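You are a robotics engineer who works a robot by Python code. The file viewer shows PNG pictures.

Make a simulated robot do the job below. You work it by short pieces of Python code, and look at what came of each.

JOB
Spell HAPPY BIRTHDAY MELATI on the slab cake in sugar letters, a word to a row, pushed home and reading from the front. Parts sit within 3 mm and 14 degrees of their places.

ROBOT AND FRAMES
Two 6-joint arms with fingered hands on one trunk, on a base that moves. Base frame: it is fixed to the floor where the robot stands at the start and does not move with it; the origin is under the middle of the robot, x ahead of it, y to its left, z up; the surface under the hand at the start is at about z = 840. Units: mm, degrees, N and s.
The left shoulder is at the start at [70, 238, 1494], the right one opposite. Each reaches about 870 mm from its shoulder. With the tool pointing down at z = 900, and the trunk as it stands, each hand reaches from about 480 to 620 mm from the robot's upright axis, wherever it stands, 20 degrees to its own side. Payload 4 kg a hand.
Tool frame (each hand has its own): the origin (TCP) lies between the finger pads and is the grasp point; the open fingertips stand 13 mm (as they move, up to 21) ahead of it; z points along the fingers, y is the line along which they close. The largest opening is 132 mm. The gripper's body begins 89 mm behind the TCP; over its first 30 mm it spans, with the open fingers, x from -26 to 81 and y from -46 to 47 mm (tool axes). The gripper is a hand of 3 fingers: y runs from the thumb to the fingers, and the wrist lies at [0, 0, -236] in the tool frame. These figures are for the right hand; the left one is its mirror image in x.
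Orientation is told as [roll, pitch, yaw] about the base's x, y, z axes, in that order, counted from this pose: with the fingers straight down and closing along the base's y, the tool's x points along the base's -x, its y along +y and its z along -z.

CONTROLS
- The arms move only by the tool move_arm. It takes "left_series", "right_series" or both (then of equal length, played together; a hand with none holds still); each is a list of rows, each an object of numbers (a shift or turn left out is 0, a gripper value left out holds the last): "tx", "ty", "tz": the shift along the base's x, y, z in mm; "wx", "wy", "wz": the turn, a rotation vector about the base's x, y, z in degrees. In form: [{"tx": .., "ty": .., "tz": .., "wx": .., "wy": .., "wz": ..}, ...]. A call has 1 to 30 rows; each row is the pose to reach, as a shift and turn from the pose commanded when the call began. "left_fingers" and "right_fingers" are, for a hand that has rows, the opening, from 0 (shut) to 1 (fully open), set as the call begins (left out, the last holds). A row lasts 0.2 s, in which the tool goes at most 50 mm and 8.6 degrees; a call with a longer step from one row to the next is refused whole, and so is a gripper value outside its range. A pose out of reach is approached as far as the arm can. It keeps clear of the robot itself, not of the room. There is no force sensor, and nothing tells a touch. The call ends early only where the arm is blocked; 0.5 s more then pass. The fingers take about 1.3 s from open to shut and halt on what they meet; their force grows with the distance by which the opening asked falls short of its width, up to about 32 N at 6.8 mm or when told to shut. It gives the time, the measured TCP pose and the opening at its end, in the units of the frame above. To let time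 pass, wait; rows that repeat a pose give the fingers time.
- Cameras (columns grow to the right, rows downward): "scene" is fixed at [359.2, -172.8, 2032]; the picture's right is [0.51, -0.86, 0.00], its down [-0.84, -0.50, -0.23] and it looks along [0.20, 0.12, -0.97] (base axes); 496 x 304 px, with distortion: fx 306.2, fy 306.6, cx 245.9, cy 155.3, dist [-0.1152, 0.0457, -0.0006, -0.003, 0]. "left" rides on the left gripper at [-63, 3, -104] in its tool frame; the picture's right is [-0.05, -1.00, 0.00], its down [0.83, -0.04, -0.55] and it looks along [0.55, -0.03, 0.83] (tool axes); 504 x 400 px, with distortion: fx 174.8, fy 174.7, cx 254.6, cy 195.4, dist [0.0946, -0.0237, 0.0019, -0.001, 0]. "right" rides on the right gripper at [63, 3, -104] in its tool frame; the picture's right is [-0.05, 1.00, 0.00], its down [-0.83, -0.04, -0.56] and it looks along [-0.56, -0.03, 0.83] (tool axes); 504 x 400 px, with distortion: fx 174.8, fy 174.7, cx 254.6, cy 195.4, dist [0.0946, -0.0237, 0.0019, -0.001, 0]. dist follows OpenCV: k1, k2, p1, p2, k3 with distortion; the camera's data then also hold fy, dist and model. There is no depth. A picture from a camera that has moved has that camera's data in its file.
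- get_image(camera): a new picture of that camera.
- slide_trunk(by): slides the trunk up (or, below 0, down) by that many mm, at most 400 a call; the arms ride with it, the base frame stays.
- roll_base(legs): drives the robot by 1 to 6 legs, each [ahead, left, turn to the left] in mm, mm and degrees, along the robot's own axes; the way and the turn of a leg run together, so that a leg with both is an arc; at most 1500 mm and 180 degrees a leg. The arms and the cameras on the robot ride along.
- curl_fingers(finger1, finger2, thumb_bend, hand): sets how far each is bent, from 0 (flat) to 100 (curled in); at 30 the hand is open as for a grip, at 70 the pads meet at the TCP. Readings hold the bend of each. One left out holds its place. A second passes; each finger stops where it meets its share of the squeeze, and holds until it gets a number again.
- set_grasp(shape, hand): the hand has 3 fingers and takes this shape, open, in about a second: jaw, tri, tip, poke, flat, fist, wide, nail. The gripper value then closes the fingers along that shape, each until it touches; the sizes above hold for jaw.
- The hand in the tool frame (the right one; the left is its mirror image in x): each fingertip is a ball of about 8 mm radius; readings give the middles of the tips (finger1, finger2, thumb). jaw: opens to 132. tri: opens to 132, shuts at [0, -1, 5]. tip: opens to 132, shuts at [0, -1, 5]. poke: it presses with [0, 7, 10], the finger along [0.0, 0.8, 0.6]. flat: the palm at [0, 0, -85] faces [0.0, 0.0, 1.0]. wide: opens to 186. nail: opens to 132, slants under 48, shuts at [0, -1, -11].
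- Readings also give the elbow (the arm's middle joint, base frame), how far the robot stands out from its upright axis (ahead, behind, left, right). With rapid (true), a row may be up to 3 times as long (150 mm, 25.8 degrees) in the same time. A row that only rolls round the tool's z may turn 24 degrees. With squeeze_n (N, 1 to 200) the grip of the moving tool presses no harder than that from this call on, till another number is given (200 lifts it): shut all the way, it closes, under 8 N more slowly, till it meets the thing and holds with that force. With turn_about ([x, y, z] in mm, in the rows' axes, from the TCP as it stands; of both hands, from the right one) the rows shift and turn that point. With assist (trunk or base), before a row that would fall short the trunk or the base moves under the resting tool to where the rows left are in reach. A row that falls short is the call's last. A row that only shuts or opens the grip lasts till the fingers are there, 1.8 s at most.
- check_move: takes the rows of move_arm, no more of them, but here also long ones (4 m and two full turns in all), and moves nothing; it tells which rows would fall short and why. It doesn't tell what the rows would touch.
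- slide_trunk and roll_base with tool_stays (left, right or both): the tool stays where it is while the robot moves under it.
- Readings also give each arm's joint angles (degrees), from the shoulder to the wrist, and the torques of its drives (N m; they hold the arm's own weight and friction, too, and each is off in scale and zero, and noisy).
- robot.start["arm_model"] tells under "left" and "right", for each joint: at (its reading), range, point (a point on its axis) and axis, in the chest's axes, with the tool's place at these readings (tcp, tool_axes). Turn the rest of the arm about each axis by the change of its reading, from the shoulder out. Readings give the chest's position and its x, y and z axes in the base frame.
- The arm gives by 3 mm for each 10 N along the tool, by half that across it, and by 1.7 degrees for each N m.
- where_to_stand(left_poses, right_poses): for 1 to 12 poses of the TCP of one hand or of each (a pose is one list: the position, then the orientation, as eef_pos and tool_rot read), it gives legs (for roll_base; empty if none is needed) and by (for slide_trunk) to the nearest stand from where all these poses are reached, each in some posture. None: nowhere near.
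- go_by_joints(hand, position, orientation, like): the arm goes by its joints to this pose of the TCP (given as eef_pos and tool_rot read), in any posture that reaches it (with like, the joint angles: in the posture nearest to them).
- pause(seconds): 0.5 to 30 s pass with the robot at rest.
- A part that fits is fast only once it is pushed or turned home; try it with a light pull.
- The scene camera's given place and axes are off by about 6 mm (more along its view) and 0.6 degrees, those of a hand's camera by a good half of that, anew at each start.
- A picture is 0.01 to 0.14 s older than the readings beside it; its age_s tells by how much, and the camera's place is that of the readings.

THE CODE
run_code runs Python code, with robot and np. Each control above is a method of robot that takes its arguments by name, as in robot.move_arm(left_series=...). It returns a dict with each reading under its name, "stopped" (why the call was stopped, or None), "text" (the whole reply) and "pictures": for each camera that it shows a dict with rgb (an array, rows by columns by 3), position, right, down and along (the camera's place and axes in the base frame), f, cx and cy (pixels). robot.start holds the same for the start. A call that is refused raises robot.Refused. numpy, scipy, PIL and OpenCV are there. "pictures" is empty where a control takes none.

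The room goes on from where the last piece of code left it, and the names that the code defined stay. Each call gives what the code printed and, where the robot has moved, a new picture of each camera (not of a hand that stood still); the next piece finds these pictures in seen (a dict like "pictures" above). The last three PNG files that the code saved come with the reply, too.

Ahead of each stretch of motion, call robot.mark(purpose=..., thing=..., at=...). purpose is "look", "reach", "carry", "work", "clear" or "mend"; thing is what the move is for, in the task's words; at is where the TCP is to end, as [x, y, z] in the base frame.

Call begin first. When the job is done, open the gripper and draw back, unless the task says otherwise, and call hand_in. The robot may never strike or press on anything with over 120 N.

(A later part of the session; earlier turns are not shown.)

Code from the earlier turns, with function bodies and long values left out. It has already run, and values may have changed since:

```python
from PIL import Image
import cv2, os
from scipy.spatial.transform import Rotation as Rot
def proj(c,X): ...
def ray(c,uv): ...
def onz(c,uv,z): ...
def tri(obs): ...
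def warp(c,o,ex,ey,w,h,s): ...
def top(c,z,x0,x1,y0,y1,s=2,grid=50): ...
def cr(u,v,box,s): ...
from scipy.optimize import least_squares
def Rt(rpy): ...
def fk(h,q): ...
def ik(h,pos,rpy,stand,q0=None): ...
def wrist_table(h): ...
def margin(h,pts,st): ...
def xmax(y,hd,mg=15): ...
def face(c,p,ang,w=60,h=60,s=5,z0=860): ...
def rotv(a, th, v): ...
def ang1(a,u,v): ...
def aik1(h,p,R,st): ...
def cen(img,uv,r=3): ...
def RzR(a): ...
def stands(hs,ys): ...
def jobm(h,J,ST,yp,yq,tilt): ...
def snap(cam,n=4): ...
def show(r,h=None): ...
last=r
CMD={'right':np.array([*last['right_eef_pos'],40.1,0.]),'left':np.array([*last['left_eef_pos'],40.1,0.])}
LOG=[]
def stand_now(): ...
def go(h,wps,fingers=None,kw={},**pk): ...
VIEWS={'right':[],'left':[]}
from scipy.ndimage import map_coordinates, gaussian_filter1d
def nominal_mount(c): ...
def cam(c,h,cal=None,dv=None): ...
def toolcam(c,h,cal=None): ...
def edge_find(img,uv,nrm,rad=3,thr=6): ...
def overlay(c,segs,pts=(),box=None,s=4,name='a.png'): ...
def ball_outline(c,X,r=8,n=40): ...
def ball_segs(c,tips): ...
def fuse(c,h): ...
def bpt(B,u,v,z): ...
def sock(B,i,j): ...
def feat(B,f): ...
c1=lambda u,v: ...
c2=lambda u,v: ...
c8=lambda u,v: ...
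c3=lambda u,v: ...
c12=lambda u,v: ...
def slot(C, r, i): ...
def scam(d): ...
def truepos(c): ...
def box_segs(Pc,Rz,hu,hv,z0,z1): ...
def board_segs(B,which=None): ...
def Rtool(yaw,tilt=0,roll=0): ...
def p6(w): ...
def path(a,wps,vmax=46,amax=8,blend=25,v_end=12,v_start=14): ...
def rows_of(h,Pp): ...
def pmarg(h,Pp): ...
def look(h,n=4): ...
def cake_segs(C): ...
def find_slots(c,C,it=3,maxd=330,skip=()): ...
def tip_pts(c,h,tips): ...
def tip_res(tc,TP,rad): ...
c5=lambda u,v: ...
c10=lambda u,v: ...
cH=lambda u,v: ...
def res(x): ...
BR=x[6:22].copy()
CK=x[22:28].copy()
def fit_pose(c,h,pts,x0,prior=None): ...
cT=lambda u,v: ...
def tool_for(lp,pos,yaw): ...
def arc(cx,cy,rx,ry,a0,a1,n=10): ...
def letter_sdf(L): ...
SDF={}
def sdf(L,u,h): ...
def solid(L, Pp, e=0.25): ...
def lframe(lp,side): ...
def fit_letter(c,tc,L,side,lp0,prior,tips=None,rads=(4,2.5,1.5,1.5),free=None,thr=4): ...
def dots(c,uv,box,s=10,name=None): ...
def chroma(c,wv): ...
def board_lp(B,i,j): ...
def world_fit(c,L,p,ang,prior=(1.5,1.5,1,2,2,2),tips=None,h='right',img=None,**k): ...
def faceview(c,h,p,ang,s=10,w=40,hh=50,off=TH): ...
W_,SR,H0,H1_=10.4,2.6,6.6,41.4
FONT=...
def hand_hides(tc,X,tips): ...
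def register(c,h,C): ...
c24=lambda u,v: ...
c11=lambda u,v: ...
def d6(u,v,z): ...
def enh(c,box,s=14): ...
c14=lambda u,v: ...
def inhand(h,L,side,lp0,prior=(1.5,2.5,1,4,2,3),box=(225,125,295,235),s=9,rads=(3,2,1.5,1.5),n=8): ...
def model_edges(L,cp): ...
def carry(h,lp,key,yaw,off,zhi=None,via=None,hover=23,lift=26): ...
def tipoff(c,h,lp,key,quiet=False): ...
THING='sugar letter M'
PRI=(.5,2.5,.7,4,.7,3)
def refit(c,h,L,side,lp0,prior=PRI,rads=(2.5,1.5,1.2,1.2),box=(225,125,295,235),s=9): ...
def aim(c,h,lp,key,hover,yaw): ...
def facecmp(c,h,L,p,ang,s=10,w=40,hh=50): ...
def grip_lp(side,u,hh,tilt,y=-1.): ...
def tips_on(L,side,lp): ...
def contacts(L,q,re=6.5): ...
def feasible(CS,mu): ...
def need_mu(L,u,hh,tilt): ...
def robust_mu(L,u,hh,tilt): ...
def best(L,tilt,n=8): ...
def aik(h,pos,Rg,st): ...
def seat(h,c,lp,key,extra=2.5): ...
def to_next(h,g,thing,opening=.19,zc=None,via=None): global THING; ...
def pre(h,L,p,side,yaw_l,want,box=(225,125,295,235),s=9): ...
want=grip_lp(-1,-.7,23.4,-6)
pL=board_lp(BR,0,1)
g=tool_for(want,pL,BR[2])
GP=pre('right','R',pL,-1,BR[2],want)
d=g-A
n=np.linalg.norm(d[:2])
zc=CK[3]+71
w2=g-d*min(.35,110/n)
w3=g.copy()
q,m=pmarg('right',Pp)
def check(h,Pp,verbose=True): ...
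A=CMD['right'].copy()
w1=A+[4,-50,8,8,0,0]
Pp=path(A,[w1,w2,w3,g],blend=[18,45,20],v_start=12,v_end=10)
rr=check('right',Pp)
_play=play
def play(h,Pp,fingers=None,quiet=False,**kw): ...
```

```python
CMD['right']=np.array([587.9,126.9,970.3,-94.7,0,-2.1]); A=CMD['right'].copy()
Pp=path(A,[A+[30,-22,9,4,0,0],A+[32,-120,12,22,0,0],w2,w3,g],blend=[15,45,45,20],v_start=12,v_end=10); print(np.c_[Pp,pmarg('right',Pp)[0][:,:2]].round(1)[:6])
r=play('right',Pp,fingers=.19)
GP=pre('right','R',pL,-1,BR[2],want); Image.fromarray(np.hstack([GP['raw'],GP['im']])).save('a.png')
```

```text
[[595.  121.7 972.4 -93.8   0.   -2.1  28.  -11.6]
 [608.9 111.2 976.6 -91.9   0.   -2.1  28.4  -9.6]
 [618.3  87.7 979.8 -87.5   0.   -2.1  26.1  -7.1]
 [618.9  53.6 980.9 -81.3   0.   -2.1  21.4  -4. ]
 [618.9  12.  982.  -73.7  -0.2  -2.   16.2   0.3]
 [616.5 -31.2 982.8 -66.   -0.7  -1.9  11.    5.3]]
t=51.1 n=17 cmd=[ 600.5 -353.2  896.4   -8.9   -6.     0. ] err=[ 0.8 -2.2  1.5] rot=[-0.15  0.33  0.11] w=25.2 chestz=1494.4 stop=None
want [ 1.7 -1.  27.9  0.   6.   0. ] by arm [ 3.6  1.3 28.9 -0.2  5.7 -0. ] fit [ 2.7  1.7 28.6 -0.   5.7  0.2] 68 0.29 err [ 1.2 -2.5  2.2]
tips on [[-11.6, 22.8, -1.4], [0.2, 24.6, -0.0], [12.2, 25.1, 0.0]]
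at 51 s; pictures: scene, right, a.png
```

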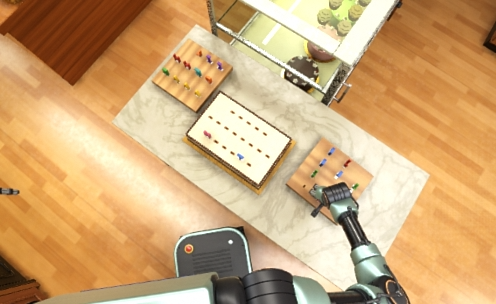

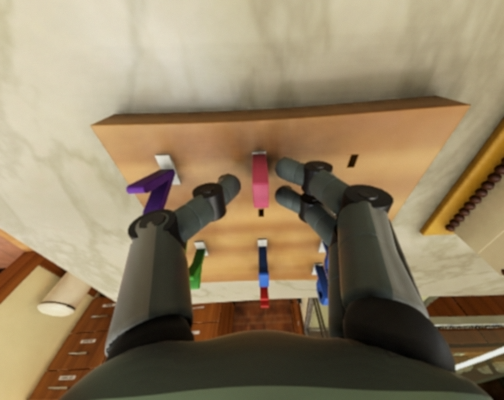

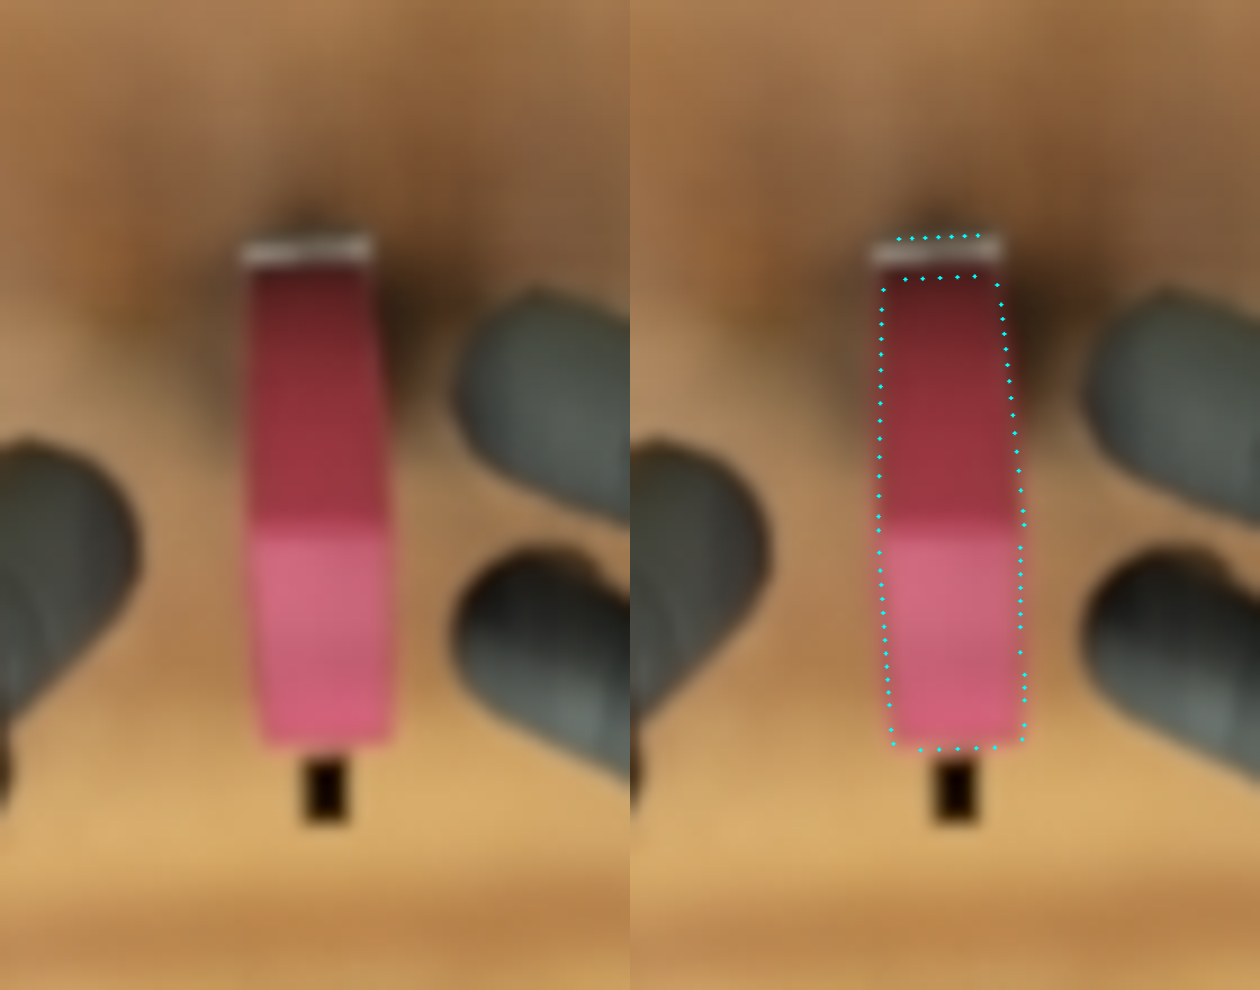

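```python
def grasp(h,c,L,side,want,sq=8,tol=(.7,1.2,.9)):
    lp=c['lp'].copy(); d=lp[:3]-want[:3]; A=CMD[h].copy()
    if (abs(d)>tol).any():
        A[:3]+=cam(c,h)['Rtool']@(d*.85); play(h,[A],quiet=True); lp[:3]=want[:3]
    play(h,[A],fingers=0,squeeze_n=sq)
    lp[2]-=.6; k=inhand(h,L,side,lp,prior=(.7,1.5,.7,2,.7,2),rads=(2,1.5,1.2)); print('tips on',np.array(tips_on(L,side,k['lp'])).tolist()); return k
G1=grasp('right',GP,'R',-1,want)
assert 5.5<G1['w']<9
key=(1,2); lpc=G1['lp'].copy(); lpc[[1,3,5]]=-1.5,1,0
r=carry('right',lpc,key,CK[2]-90,np.array([.6,-.5,1.6]),hover=22)
HH=inhand('right','R',-1,lpc,prior=PRI,rads=(3,1.5,1.2,1.2)); register(HH,'right',CK); tipoff(HH,'right',HH['lp'],key)
Image.fromarray(np.hstack([G1['im'],HH['raw'],HH['im']])).save('a.png')
```

```text
t=53.0 n=1 cmd=[ 600.2 -350.8  895.7   -8.9   -6.     0. ] err=[ 0.9 -2.9  0.7] rot=[0.05 0.3  0.23] w=6.5 chestz=1494.3 stop=None
in hand [ 1.7 -0.9 26.8  0.1  5.6 -0.7] 57 0.27 w 6.5 tips [[11.8, 10.0, 4.7], [-12.5, 9.7, 4.9], [-0.7, -12.8, 3.7]] err [ 1.6 -2.3  1.3]
tips on [[-12.4, 20.9, -0.6], [-0.5, 22.7, -1.9], [11.5, 23.3, 1.0]]
t=57.6 n=18 cmd=[650.1  87.3 957.7 -94.9  -5.6  -1. ] err=[-0.6 -2.5 -0.3] rot=[0.03 0.1  0.33] w=6.2 chestz=1494.0 stop=None
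in hand [ 2.2 -0.1 26.8 -1.9  5.7  0. ] 60 0.13 w 6.2 tips [[11.8, 10.0, 4.7], [-12.5, 9.7, 4.9], [0.3, -11.8, 4.4]] err [-0.6 -2.4  0.9]
slots 5 dv [ 0.39  0.89 -0.19 -0.02 -0.01  0.04] rms 0.1
top [-1.6 -0.7 65. ] foot [ 0.6 -0.6 21.1] tip [ 1.5 -0.5  3.1] yaw 0.5
at 58 s; pictures: scene, right, a.png
```

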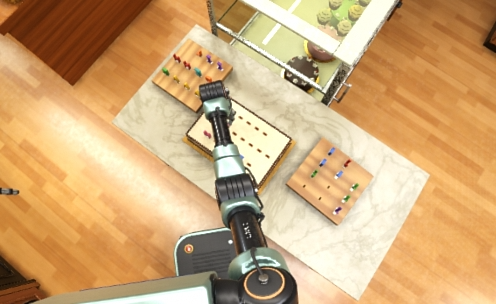

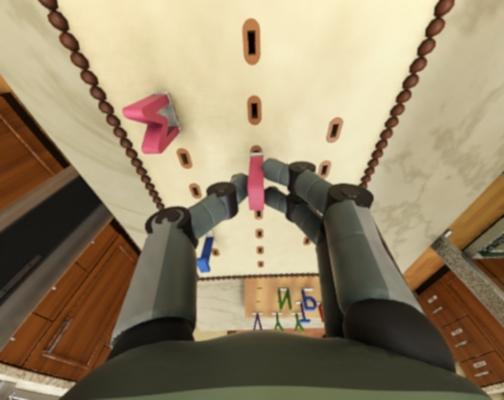

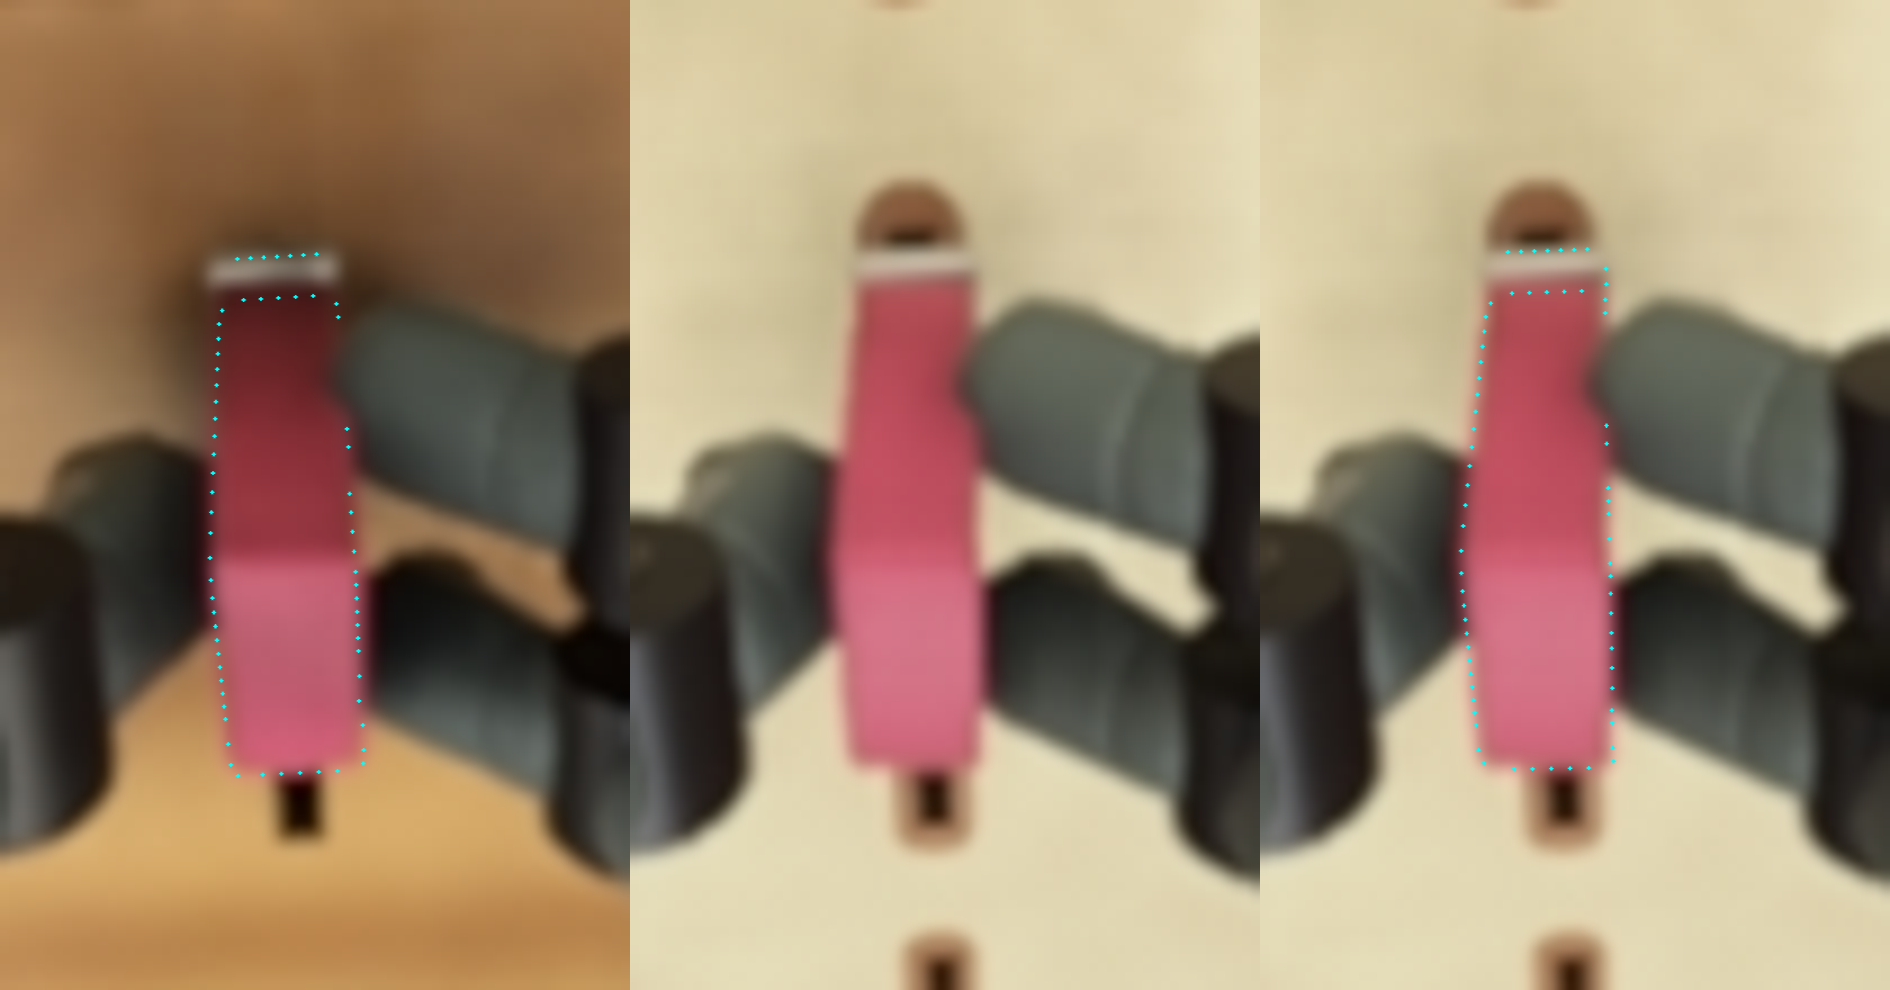

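```python
def enter(h,c,L,side,key,yaw,box=(225,125,295,235)):
    lp=c['lp']; o,_=tipoff(c,h,lp,key,quiet=True); A=CMD[h].copy(); z0=o[1][2]
    p=aim(c,h,lp,key,min(z0,20.5),yaw); big=max(np.abs(o[2][:2]).max(),np.abs(p-A)[3:].max()*.5)
    rows=([A+(p-A)*.6] if big>1.5 else [])+[p]; zt=min(z0,20.5)
    rows+=[p+[0,0,z-zt,0,0,0] for z in (19.5,17.5,15.5,13.5)]
    play(h,rows)
    k=inhand(h,L,side,lp,prior=(.5,2.5,1.5,4,.7,3),rads=(2.5,1.2,1.2),box=box); register(k,h,CK); o2,_=tipoff(k,h,k['lp'],key)
    dz=cam(k,h)['ptool'][2]-k['cmd'][2]-(cam(c,h)['ptool'][2]-c['cmd'][2]); k['ok']=o2[1][2]<15.3 and dz<1.6 and abs(k['lp'][3]-lp[3])<3
    print('entered' if k['ok'] else 'NOT entered','dz',round(dz,1)); return k
def finish(h,c,L,side,key,yaw,box=(225,125,295,235),extra=2.5):
    k=enter(h,c,L,side,key,yaw,box)
    if not k['ok']: Image.fromarray(np.hstack([k['raw'],k['im']])).save('a.png'); raise RuntimeError('check')
    seat(h,k,k['lp'],key,extra)
    k2=inhand(h,L,side,k['lp']-[0,0,.8,0,0,0],prior=(.5,2.5,1.5,4,.7,3),rads=(2.5,1.2,1.2),box=box); register(k2,h,CK); o,_=tipoff(k2,h,k2['lp'],key)
    if o[1][2]>1.2: Image.fromarray(np.hstack([k2['raw'],k2['im']])).save('a.png'); raise RuntimeError('not home')
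    return k2
K=finish('right',HH,'R',-1,key,CK[2]-90)
Image.fromarray(np.hstack([K['raw'],facecmp(K,'right','M',slot(CK,2,0),CK[2]-90,s=19,w=40,hh=52)[:988].repeat(1,0)[np.r_[0:988,0,1]]])).save('a.png')
```

```text
t=58.9 n=5 cmd=[650.9  87.9 950.1 -95.2  -5.7   1.8] err=[ 1.  -0.7 -0.2] rot=[ 0.23 -0.15  0.28] w=6.2 chestz=1494.0 stop=None
in hand [ 2.  -0.  27.2 -2.   5.5 -0. ] 58 0.13 w 6.2 tips [[11.8, 10.0, 4.7], [-12.5, 9.7, 4.9], [0.3, -11.8, 4.4]] err [ 0.3 -0.7  0.2]
slots 6 dv [ 0.31 -0.08  1.   -0.17 -0.    0.06] rms 0.19
top [ 0.8  0.8 57.7] foot [ 1.   0.6 13.7] tip [ 1.1  0.6 -4.3] yaw 0.0
entered dz 0.6
t=60.1 n=5 cmd=[650.9  87.9 933.9 -95.2  -5.7   1.8] err=[ 1.2 -0.6  0.9] rot=[ 0.23 -0.15  0.38] w=6.3 chestz=1493.6 stop=None
in hand [ 2.1 -0.3 25.7 -1.   5.4 -1.3] 64 0.24 w 6.3 tips [[11.8, 10.0, 4.7], [-12.5, 9.7, 4.9], [0.3, -11.8, 4.4]] err [ 1.  -0.9  1.6]
slots 5 dv [ 0.27  0.29  1.52 -0.09  0.01  0.  ] rms 0.07
top [ 1.9  1.2 44.8] foot [1.3 1.  0.8] tip [  1.1   1.  -17.1] yaw 1.3
at 60 s; pictures: scene, right, a.png
```

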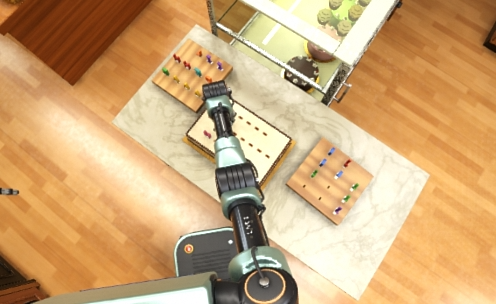

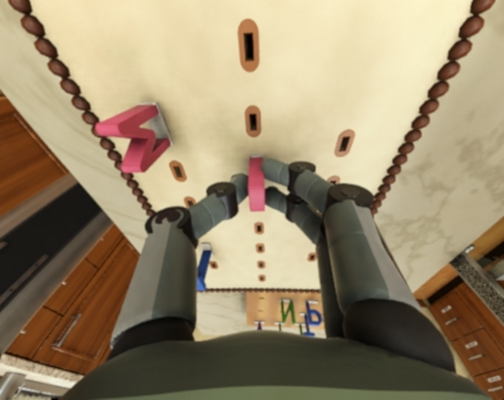

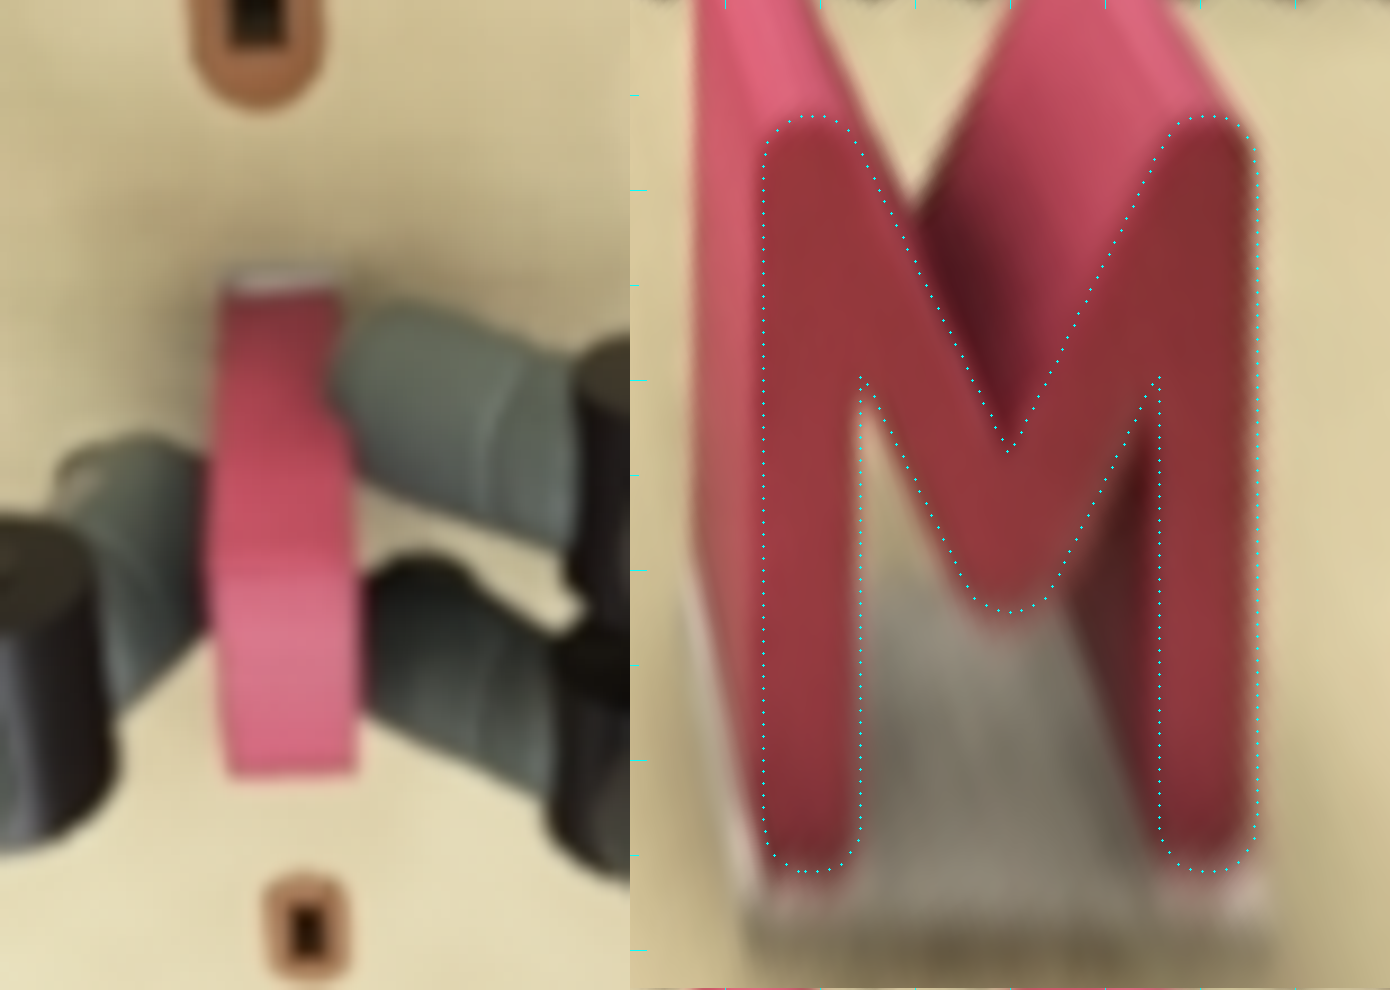

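```python
def approach(h,L,pL,side,yaw_l,want,off,dyaw=0,**k):
    g=tool_for(want,pL,yaw_l); g[:3]-=off; g[3]-=dyaw
    to_next(h,g,'sugar letter '+L,**k)
    c=pre(h,L,pL,side,yaw_l if side<0 and h=='right' else yaw_l,want); return c
want=grip_lp(-1,-.7,23.9,-6)
GP=approach('right','P',board_lp(BR,2,2),-1,BR[2],want,[.8,-2,1.5],.15)
Image.fromarray(np.hstack([GP['im'],cv2.resize(facecmp(K,'right','P',board_lp(BR,2,2),BR[2]),(792,990))])).save('a.png')
```

```text
t=65.9 n=19 cmd=[ 721.7 -294.   896.4   -8.9   -6.     0. ] err=[ 1.6 -1.1 -0.1] rot=[-0.28  0.14  0.4 ] w=23.8 chestz=1493.3 stop=None
want [ 1.8 -1.  28.4  0.   6.   0. ] by arm [ 2.7 -2.  27.5 -0.3  5.9  0.3] fit [ 1.4 -1.5 26.9  0.1  6.1  0.5] 66 0.1 err [ 2.  -1.   0.6]
tips on [[-12.9, 20.9, -0.1], [-1.0, 22.7, -1.9], [11.0, 23.4, 0.5]]
at 66 s; pictures: scene, right, a.png
```

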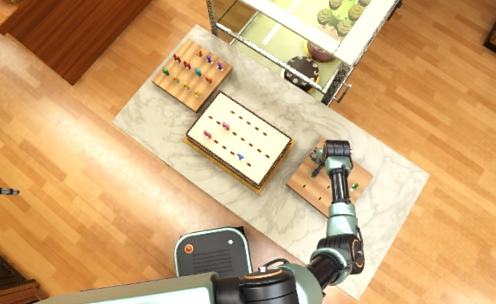

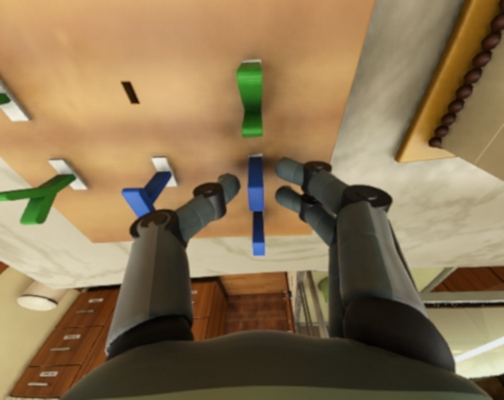

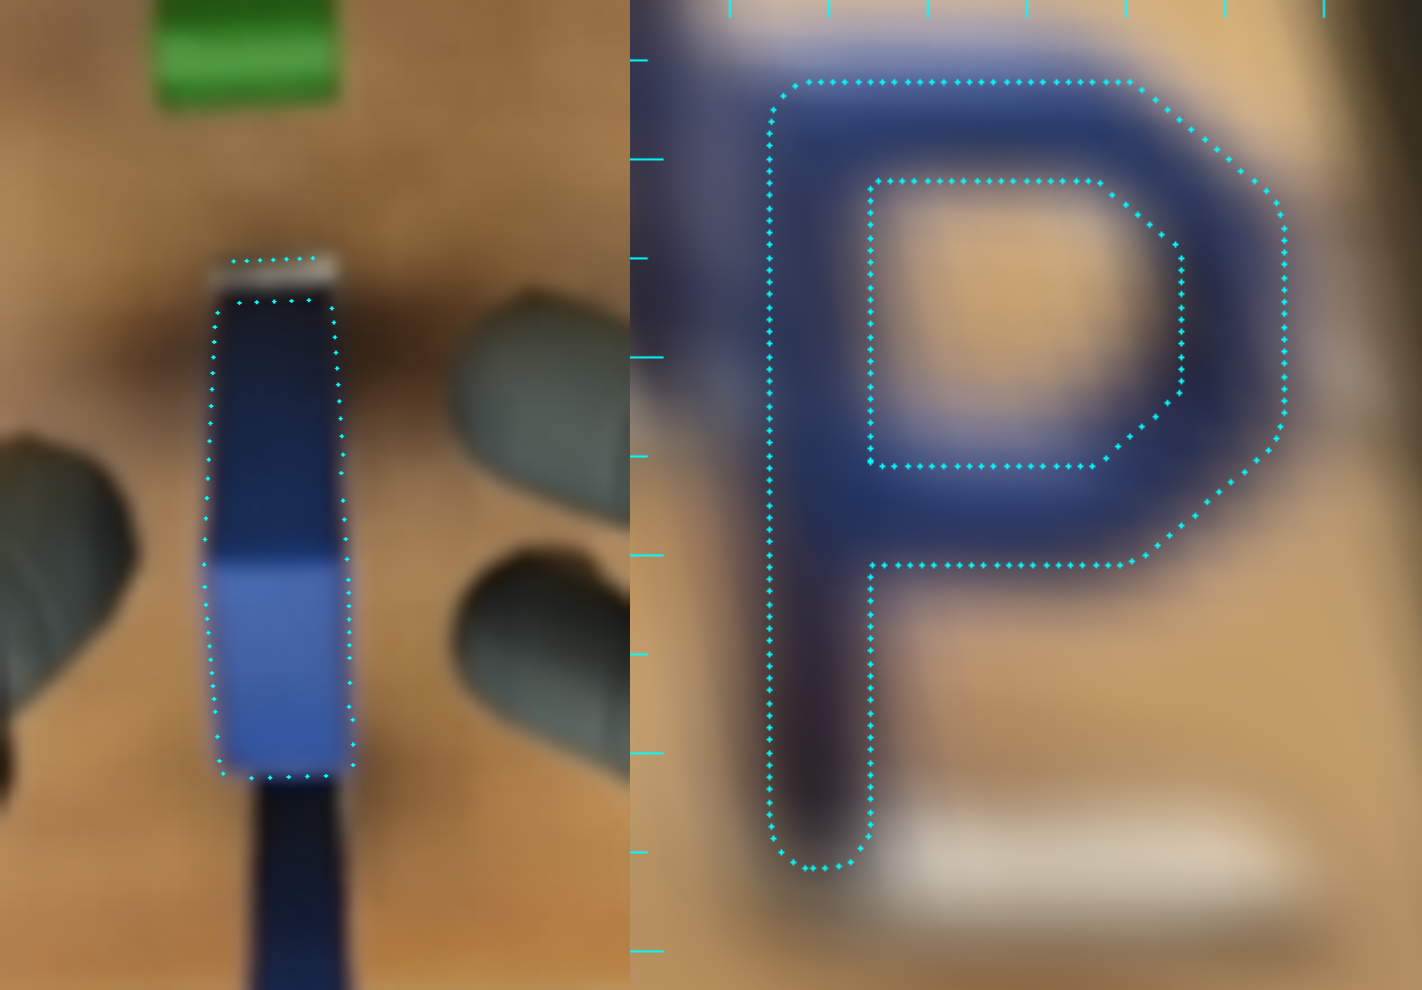

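```python
def take(h,GP,L,side,want,key,yaw,off,hover=22,box=(225,125,295,235),sq=8,**ck):
    GP['lp'][[0,2]]=.65*GP['lp'][[0,2]]+.35*GP['lp0'][[0,2]]
    G1=grasp(h,GP,L,side,want,sq)
    if not 5<G1['w']<9: Image.fromarray(np.hstack([G1['raw'],G1['im']])).save('a.png'); raise RuntimeError('grip')
    lpc=G1['lp'].copy(); Rl=Rot.from_euler('y',Rot.from_rotvec(lpc[3:],degrees=True).as_euler('yxz',degrees=True)[0],degrees=True); lpc[3:]=Rl.as_rotvec(degrees=True); lpc[1]=-1
    carry(h,lpc,key,yaw,np.array(off,float),hover=hover,**ck)
    HH=inhand(h,L,side,lpc,prior=PRI,rads=(3,1.5,1.2,1.2),box=box); register(HH,h,CK); tipoff(HH,h,HH['lp'],key)
    Image.fromarray(np.hstack([G1['im'],HH['im']])).resize((840,660)).save('a.png'); return HH
key=(0,2)
HH=take('right',GP,'P',-1,want,key,CK[2]-90,[0,-1.5,.8])
```

```text
t=67.7 n=1 cmd=[ 721.5 -294.4  897.5   -8.9   -6.     0. ] err=[ 0.5 -0.7 -0.1] rot=[-0.28  0.14  0.4 ] w=5.2 chestz=1493.3 stop=None
in hand [ 0.8 -0.9 27.  -0.5  6.5  1.3] 23 0.36 w 5.2 tips [[11.7, 11.6, 5.3], [-11.9, 11.3, 5.5], [-0.7, -11.0, 3.5]] err [ 0.9 -0.6  0.1]
tips on [[-13.6, 20.8, 0.6], [-1.8, 22.8, -1.8], [10.2, 23.5, -0.1]]
t=71.8 n=18 cmd=[711.9  27.  958.5 -94.9  -6.5   0. ] err=[0.9 0.1 0.2] rot=[-0.13 -0.09  0.2 ] w=4.9 chestz=1494.6 stop=None
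in hand [ 1.  -1.1 27.2  4.   6.4 -0.9] 56 0.12 w 4.9 tips [[11.7, 12.8, 4.3], [-11.9, 11.3, 5.5], [-0.7, -11.0, 3.5]] err [ 0.5 -0.4  0.2]
slots 6 dv [ 1.21 -0.14  0.51  0.01  0.01 -0.01] rms 0.14
top [ 4.7  1.3 65.6] foot [ 1.7  1.1 21.7] tip [0.4 1.1 3.8] yaw 0.9
at 72 s; pictures: scene, right, a.png
```

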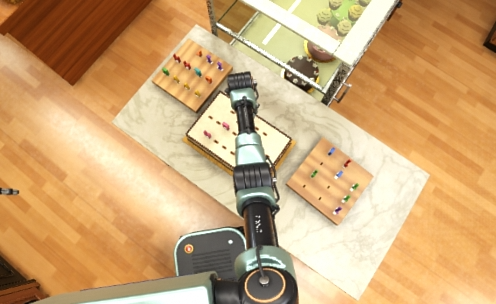

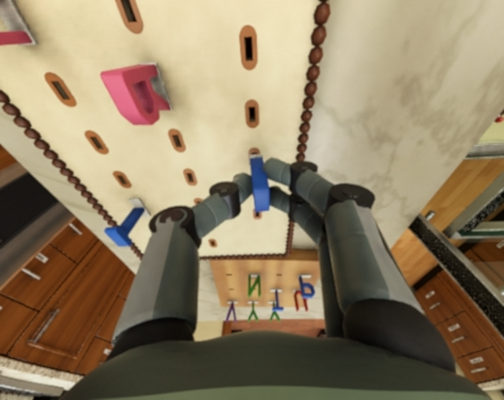

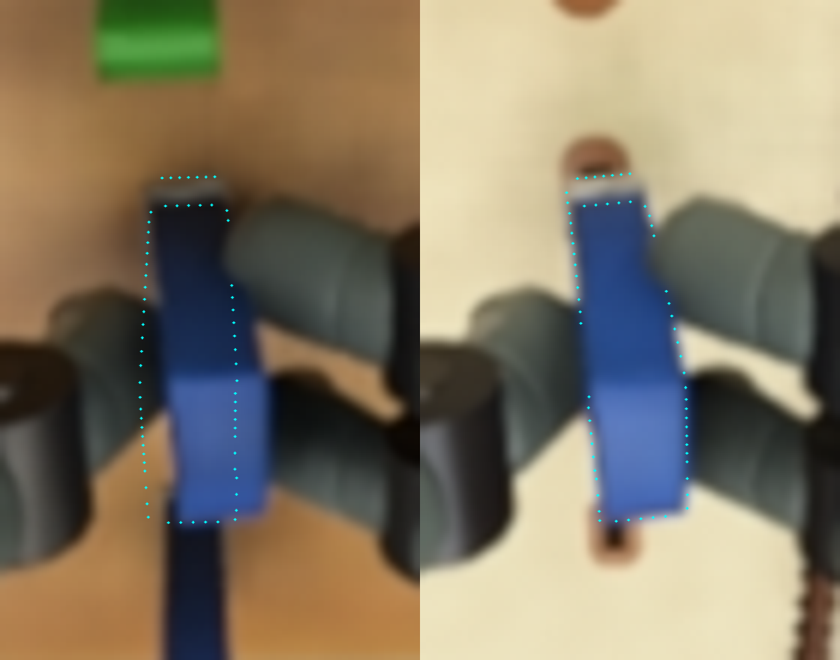

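```python
def coarse(c,tc,L,side,lp0,tips,ys=np.arange(-2.5,2.6,1.),rs=np.arange(-7.5,7.6,1.5),hg=5):
    "search the lean and sideways shift by the edge strength along the model"
    g=c['rgb'].astype(np.float32); gx=np.stack([cv2.Sobel(g[...,k],cv2.CV_32F,1,0,ksize=3) for k in range(3)],-1); G=np.sqrt(np.linalg.norm(gx,axis=2))
    R,t=lframe(lp0,side); Pm,T=model_edges(L,R.T@(tc['position']-t)); k=(abs(T[:,1])<.5)&~hand_hides(tc,Pm@R.T+t,tips); X=Pm[k]@R.T+t; bestv=(-1,None); ax=R[:,0]*side
    for y in ys:
        for a in rs:
            Q=Rot.from_rotvec(ax*a,degrees=True); piv=np.array([0,0,hg]); uv=proj(tc,Q.apply(X-piv)+piv+[0,y,0]); v=map_coordinates(G,[uv[:,1],uv[:,0]],order=1).mean()*(1-.002*abs(a)-.005*abs(y))
            if v>bestv[0]: bestv=(v,np.r_[Q.apply(lp0[:3]-piv)+piv+[0,y,0],(Q*Rot.from_rotvec(lp0[3:],degrees=True)).as_rotvec(degrees=True)])
    return bestv[1]
def inhand(h,L,side,lp0,prior=PRI,box=(225,125,295,235),s=9,rads=None,n=8,c=None):
    c=c or look(h,n); tc=toolcam(c,h); l1=coarse(c,tc,L,side,np.array(lp0,float),c['tips'])
    lp,info=fit_letter(c,tc,L,side,l1,np.array(prior,float),tips=c['tips'],rads=(2,1.5,1.2,1.2)); c['lp']=lp; c['info']=info
    print('in hand',lp.round(1),info['n'],info['med'].round(2),'w',c['w'],'err',(c['tcp']-c['cmd'][:3]).round(1))
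    c['im']=dots(c,info['uv'],box,s); c['raw']=overlay(c,[],box=box,s=s,name=None); return c
G1=VIEWS['right'][-2]; l0=np.array([1.9,-1,27.5,0,6,0]); inhand('right','P',-1,l0,c=G1); inhand('right','P',-1,l0,c=HH); tipoff(HH,'right',HH['lp'],key)
Image.fromarray(np.hstack([G1['im'],HH['im']])).resize((840,660)).save('a.png')
```

```text
in hand [ 1.4 -1.3 26.5  4.3  6.4 -0.4] 61 0.19 w 5.2 err [ 0.9 -0.6  0.1]
in hand [ 1.2 -1.1 26.9  4.1  6.2 -0.9] 58 0.15 w 4.9 err [ 0.5 -0.4  0.2]
top [ 4.6  1.7 65.9] foot [ 1.6  1.4 22. ] tip [0.3 1.3 4. ] yaw 0.9
at 72 s; pictures: a.png
```

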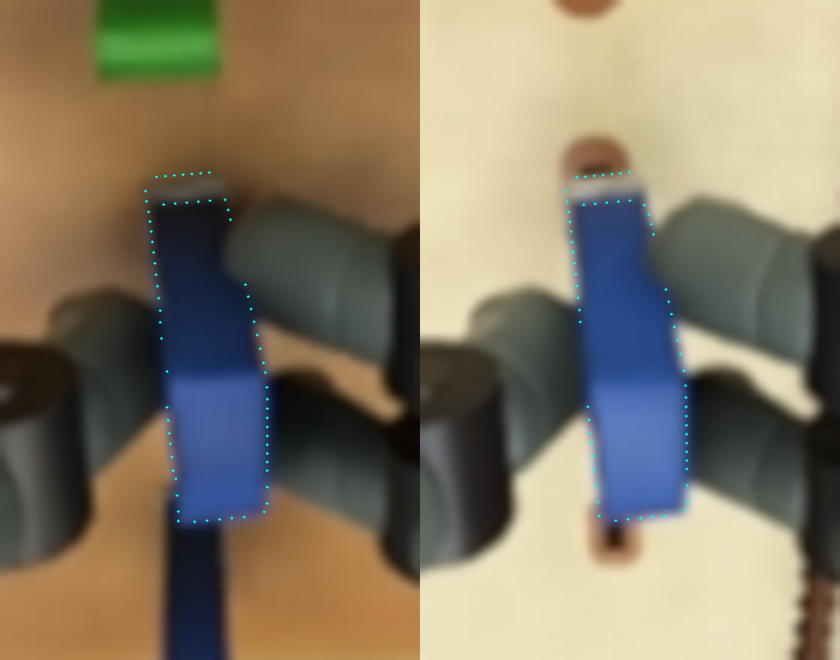

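```python
K=finish('right',HH,'P',-1,key,CK[2]-90)
want=grip_lp(-1,-.4,23.7,-8,y=-1.3)
GP=approach('right','P',board_lp(BR,3,2),-1,BR[2],want,[.5,-1,.3],.3)
assert np.abs(GP['lp'][:3]-want[:3]).max()<3.5
key=(0,3)
HH=take('right',GP,'P',-1,want,key,CK[2]-90,[1,-.5,.8])
```

```text
t=73.2 n=6 cmd=[708.4  25.7 950.1 -96.2  -6.1  -4. ] err=[ 0.3 -1.5 -0.7] rot=[-0.04 -0.07  0.22] w=4.8 chestz=1494.6 stop=None
in hand [ 1.1 -1.2 27.3  4.1  6.1 -0.9] 59 0.16 w 4.8 err [ 0.5 -1.2 -0.1]
slots 6 dv [ 0.62  0.61  0.74 -0.    0.04  0.02] rms 0.2
top [-0.6 -0.2 57. ] foot [-0.7 -0.2 13. ] tip [-0.8 -0.2 -5. ] yaw 0.0
entered dz -0.1
t=74.5 n=5 cmd=[708.4  25.7 934.5 -96.2  -6.1  -4. ] err=[ 0.3 -0.3  0.7] rot=[ 0.16 -0.09  0.32] w=4.8 chestz=1494.6 stop=None
in hand [ 0.8 -1.1 26.6  4.2  6.  -0.1] 57 0.17 w 4.8 err [ 0.2 -0.   0.9]
slots 5 dv [ 1.23  0.41  0.79 -0.29 -0.01  0.06] rms 0.6
top [-0.3  0.7 43.4] foot [-0.4  0.6 -0.6] tip [ -0.4   0.5 -18.6] yaw -0.7
t=79.6 n=19 cmd=[ 777.6 -303.3  897.4   -9.1   -8.    -0. ] err=[ 0.7 -2.5 -0.3] rot=[-0.05  0.31  0.07] w=23.6 chestz=1494.3 stop=None
want [ 2.9 -1.3 28.1  0.   8.   0. ] by arm [ 3.  -0.9 28.  -0.1  7.7 -0.2] fit [ 3.  -1.2 27.8 -0.2  7.9  0.1] 60 0.13 err [ 0.7 -1.4  0.2]
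tips on [[-12.1, 21.5, -0.9], [-0.3, 23.7, -0.9], [11.7, 24.8, -0.1]]
t=81.1 n=1 cmd=[ 777.6 -303.3  897.4   -9.1   -8.    -0. ] err=[ 0.3 -1.   0.2] rot=[-0.05  0.31 -0.03] w=5.6 chestz=1494.3 stop=None
in hand [ 3.3 -1.2 26.8  2.8  8.2  1. ] 52 0.16 w 5.6 err [ 0.6 -0.2  0.6]
tips on [[-11.7, 20.5, -1.3], [0.1, 22.8, -1.8], [12.0, 24.0, 0.8]]
t=85.7 n=18 cmd=[707.6 -13.6 958.6 -94.9  -8.1   0. ] err=[ 0.3 -1.4  1.6] rot=[ 0.14 -0.01  0.49] w=5.6 chestz=1492.3 stop=None
in hand [ 3.3  0.  27.1 -0.   8.1  0.4] 58 0.21 w 5.6 err [ 0.3 -1.   1.6]
slots 7 dv [ 0.21 -0.08  0.33  0.01 -0.03 -0.18] rms 1.81
top [ 0.6 -0.6 66.8] foot [ 0.6 -0.5 22.8] tip [ 0.6 -0.5  4.8] yaw -0.1
at 86 s; pictures: scene, right, a.png
```

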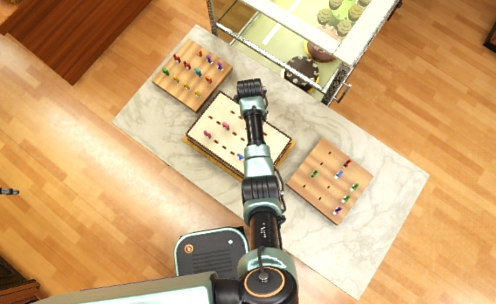

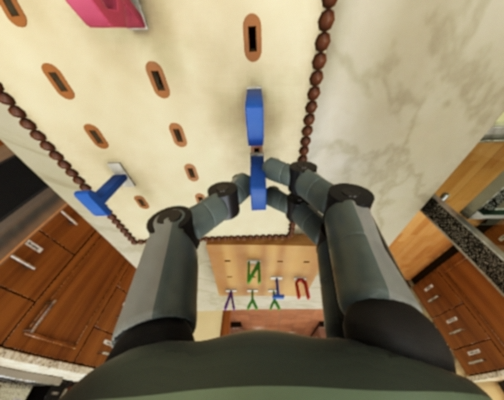

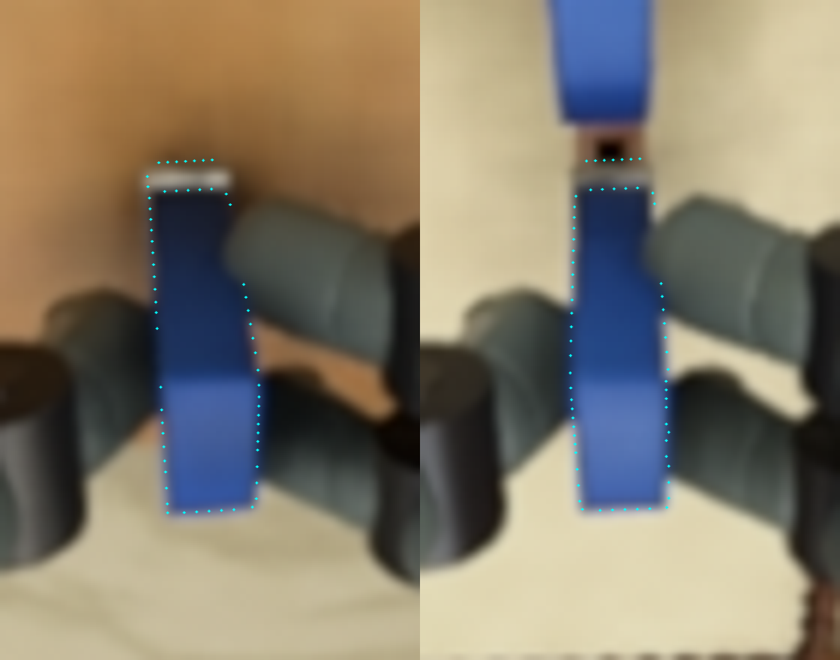

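```python
def register(c,h,C):
    c['slots']=find_slots(cam(c,h,dv=np.zeros(6)),C,skip=FILLED)
    while c['slots']:
        ks=list(c['slots']); X=[slot(C,*k) for k in ks]; uv=np.array(list(c['slots'].values()))
        s=least_squares(lambda d: np.r_[((proj(cam(c,h,dv=d),X)-uv)/.2).ravel(),d/[.7,.7,.7,.12,.12,.12]],np.zeros(6),loss='soft_l1'); c['dv']=s.x
        e=np.linalg.norm(s.fun[:-6].reshape(-1,2),axis=1)*.2
        if e.max()>.55 and len(ks)>2: del c['slots'][ks[e.argmax()]]; continue
        print('slots',len(X),'dv',s.x.round(1),'max',e.max().round(2)); return
    print('no slots seen')
FILLED={(2,4),(2,0),(1,2),(0,2)}
FH,FU,H0,H1_=3.2,13.7,5.8,41.2
def mkfont():
    bowl=[(-W_,H1_),(4.5,H1_),(W_,36.3),(W_,26.8),(4.5,21.8),(-W_,21.8)]
    FONT.update({'T':[[(-W_,H1_),(W_,H1_)],[(0,H1_),(0,H0)]],'M':[[(-W_,H0),(-W_,H1_),(0,19.6),(W_,H1_),(W_,H0)]],'Y':[[(-W_,H1_),(0,23.5),(W_,H1_)],[(0,23.5),(0,H0)]],
    'P':[[(-W_,H0)]+bowl],'R':[[(-W_,H0)]+bowl,[(1,21.8),(W_,H0)]]}); SDF.clear()
mkfont()
G1=VIEWS['right'][-2]; l0=np.array([3,-1,27.2,0,8,0]); inhand('right','P',-1,l0,c=G1); inhand('right','P',-1,l0,c=HH); register(HH,'right',CK); tipoff(HH,'right',HH['lp'],key)
Image.fromarray(np.hstack([G1['im'],HH['im']])).resize((840,660)).save('a.png')
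```

```text
in hand [ 2.7 -1.2 27.   2.9  8.   1.3] 57 0.15 w 5.6 err [ 0.6 -0.2  0.6]
in hand [ 3.  -0.  27.4 -0.   8.1  0.7] 59 0.18 w 5.6 err [ 0.3 -1.   1.6]
slots 6 dv [ 0.1  0.1  0.  -0.   0.  -0.1] max 0.46
top [ 0.4 -0.8 66.3] foot [ 0.4 -0.8 22.3] tip [ 0.5 -0.8  4.3] yaw -0.3
at 86 s; pictures: a.png
```

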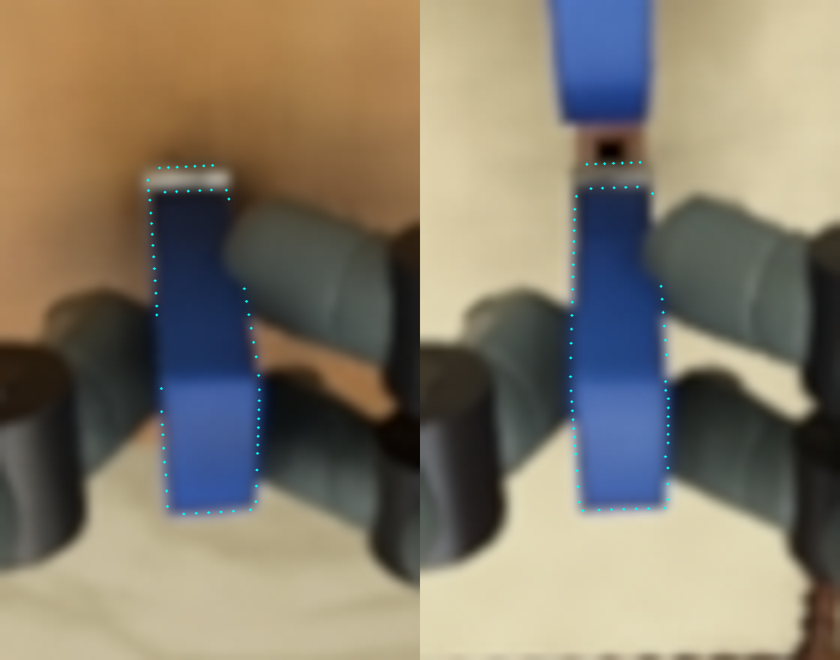

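```python
K=finish('right',HH,'P',-1,key,CK[2]-90); FILLED.add(key)
want=grip_lp(-1,0,41.3,0,y=-1.)
GP=approach('right','T',board_lp(BR,2,1),-1,BR[2],want,[.7,-1.3,.5],.2)
Image.fromarray(np.hstack([GP['raw'],GP['im']])).resize((840,660)).save('a.png')
```

```text
t=86.9 n=5 cmd=[707.2 -12.8 949.8 -94.6  -8.2   0.1] err=[ 0.1 -0.8 -0.1] rot=[0.08 0.04 0.21] w=5.6 chestz=1492.3 stop=None
in hand [ 2.7 -0.2 27.6  0.   8.1  0.9] 62 0.15 w 5.6 err [ 0.  -0.3  0.2]
slots 5 dv [ 0.6 -1.2  0.5  0.  -0.  -0.1] max 0.41
top [ 0.2 -0.9 56.4] foot [ 0.1 -0.9 12.4] tip [ 0.1 -0.9 -5.6] yaw -0.5
entered dz -0.9
t=88.2 n=5 cmd=[707.2 -12.8 934.9 -94.6  -8.2   0.1] err=[ 0.7 -0.2  0.9] rot=[ 0.07 -0.06  0.23] w=5.2 chestz=1493.9 stop=None
in hand [ 2.7 -0.7 26.7  0.6  8.2  0.8] 45 0.16 w 5.2 err [ 0.7 -0.6  1.7]
slots 4 dv [ 1.1 -0.6  0.5  0.   0.  -0.1] max 0.26
top [ 1.1 -0.5 43.9] foot [ 0.7 -0.5 -0.1] tip [  0.5  -0.5 -18.1] yaw -0.4
t=93.7 n=18 cmd=[ 711.5 -369.2  914.8   -9.     0.     0. ] err=[ 1.5 -2.   0.2] rot=[-0.28  0.15  0.18] w=23.0 chestz=1495.1 stop=None
want [ 0.  -1.  45.9  0.   0.   0. ] by arm [ 0.3 -0.1 45.8 -0.3 -0.1 -0. ] fit [ 0.1 -0.2 45.6  0.   0.1  0. ] 77 0.19 err [ 0.9 -2.   0.4]
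tips on [[-12.0, 40.8, -1.0], [0.0, 41.4, -2.4], [12.0, 40.8, -0.9]]
at 94 s; pictures: scene, right, a.png
```

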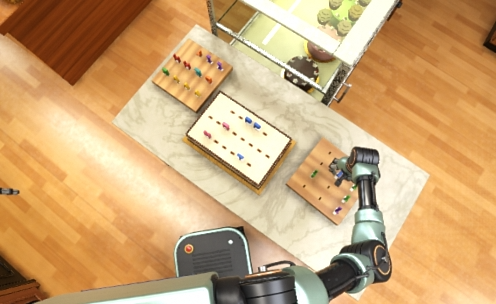

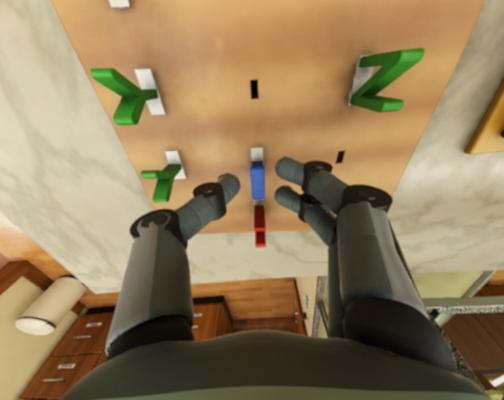

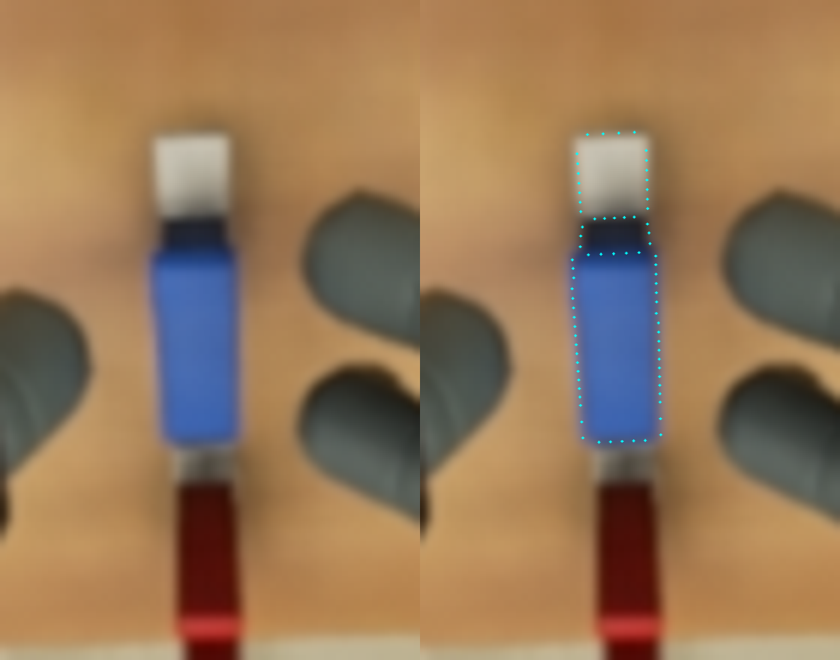

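```python
G1=grasp('right',GP,'T',-1,want,6); print(G1['tips'].tolist())
Image.fromarray(np.hstack([G1['raw'],G1['im']])).resize((1050,825)).save('a.png')
```

```text
t=94.9 n=1 cmd=[ 711.5 -369.2  914.8   -9.     0.     0. ] err=[ 1.4 -2.2 -0. ] rot=[-0.28  0.15  0.18] w=4.0 chestz=1495.0 stop=None
in hand [-0.2 -0.5 44.9  1.1  0.1 -1.3] 54 0.25 w 4.0 err [ 0.9 -2.2  0.2]
tips on [[-12.3, 40.1, -0.4], [-0.3, 40.7, -2.3], [11.7, 40.1, -0.9]]
[[11.7, 12.0, 5.6], [-11.1, 11.8, 4.9], [0.2, -11.8, 4.2]]
at 95 s; pictures: scene, right, a.png
```

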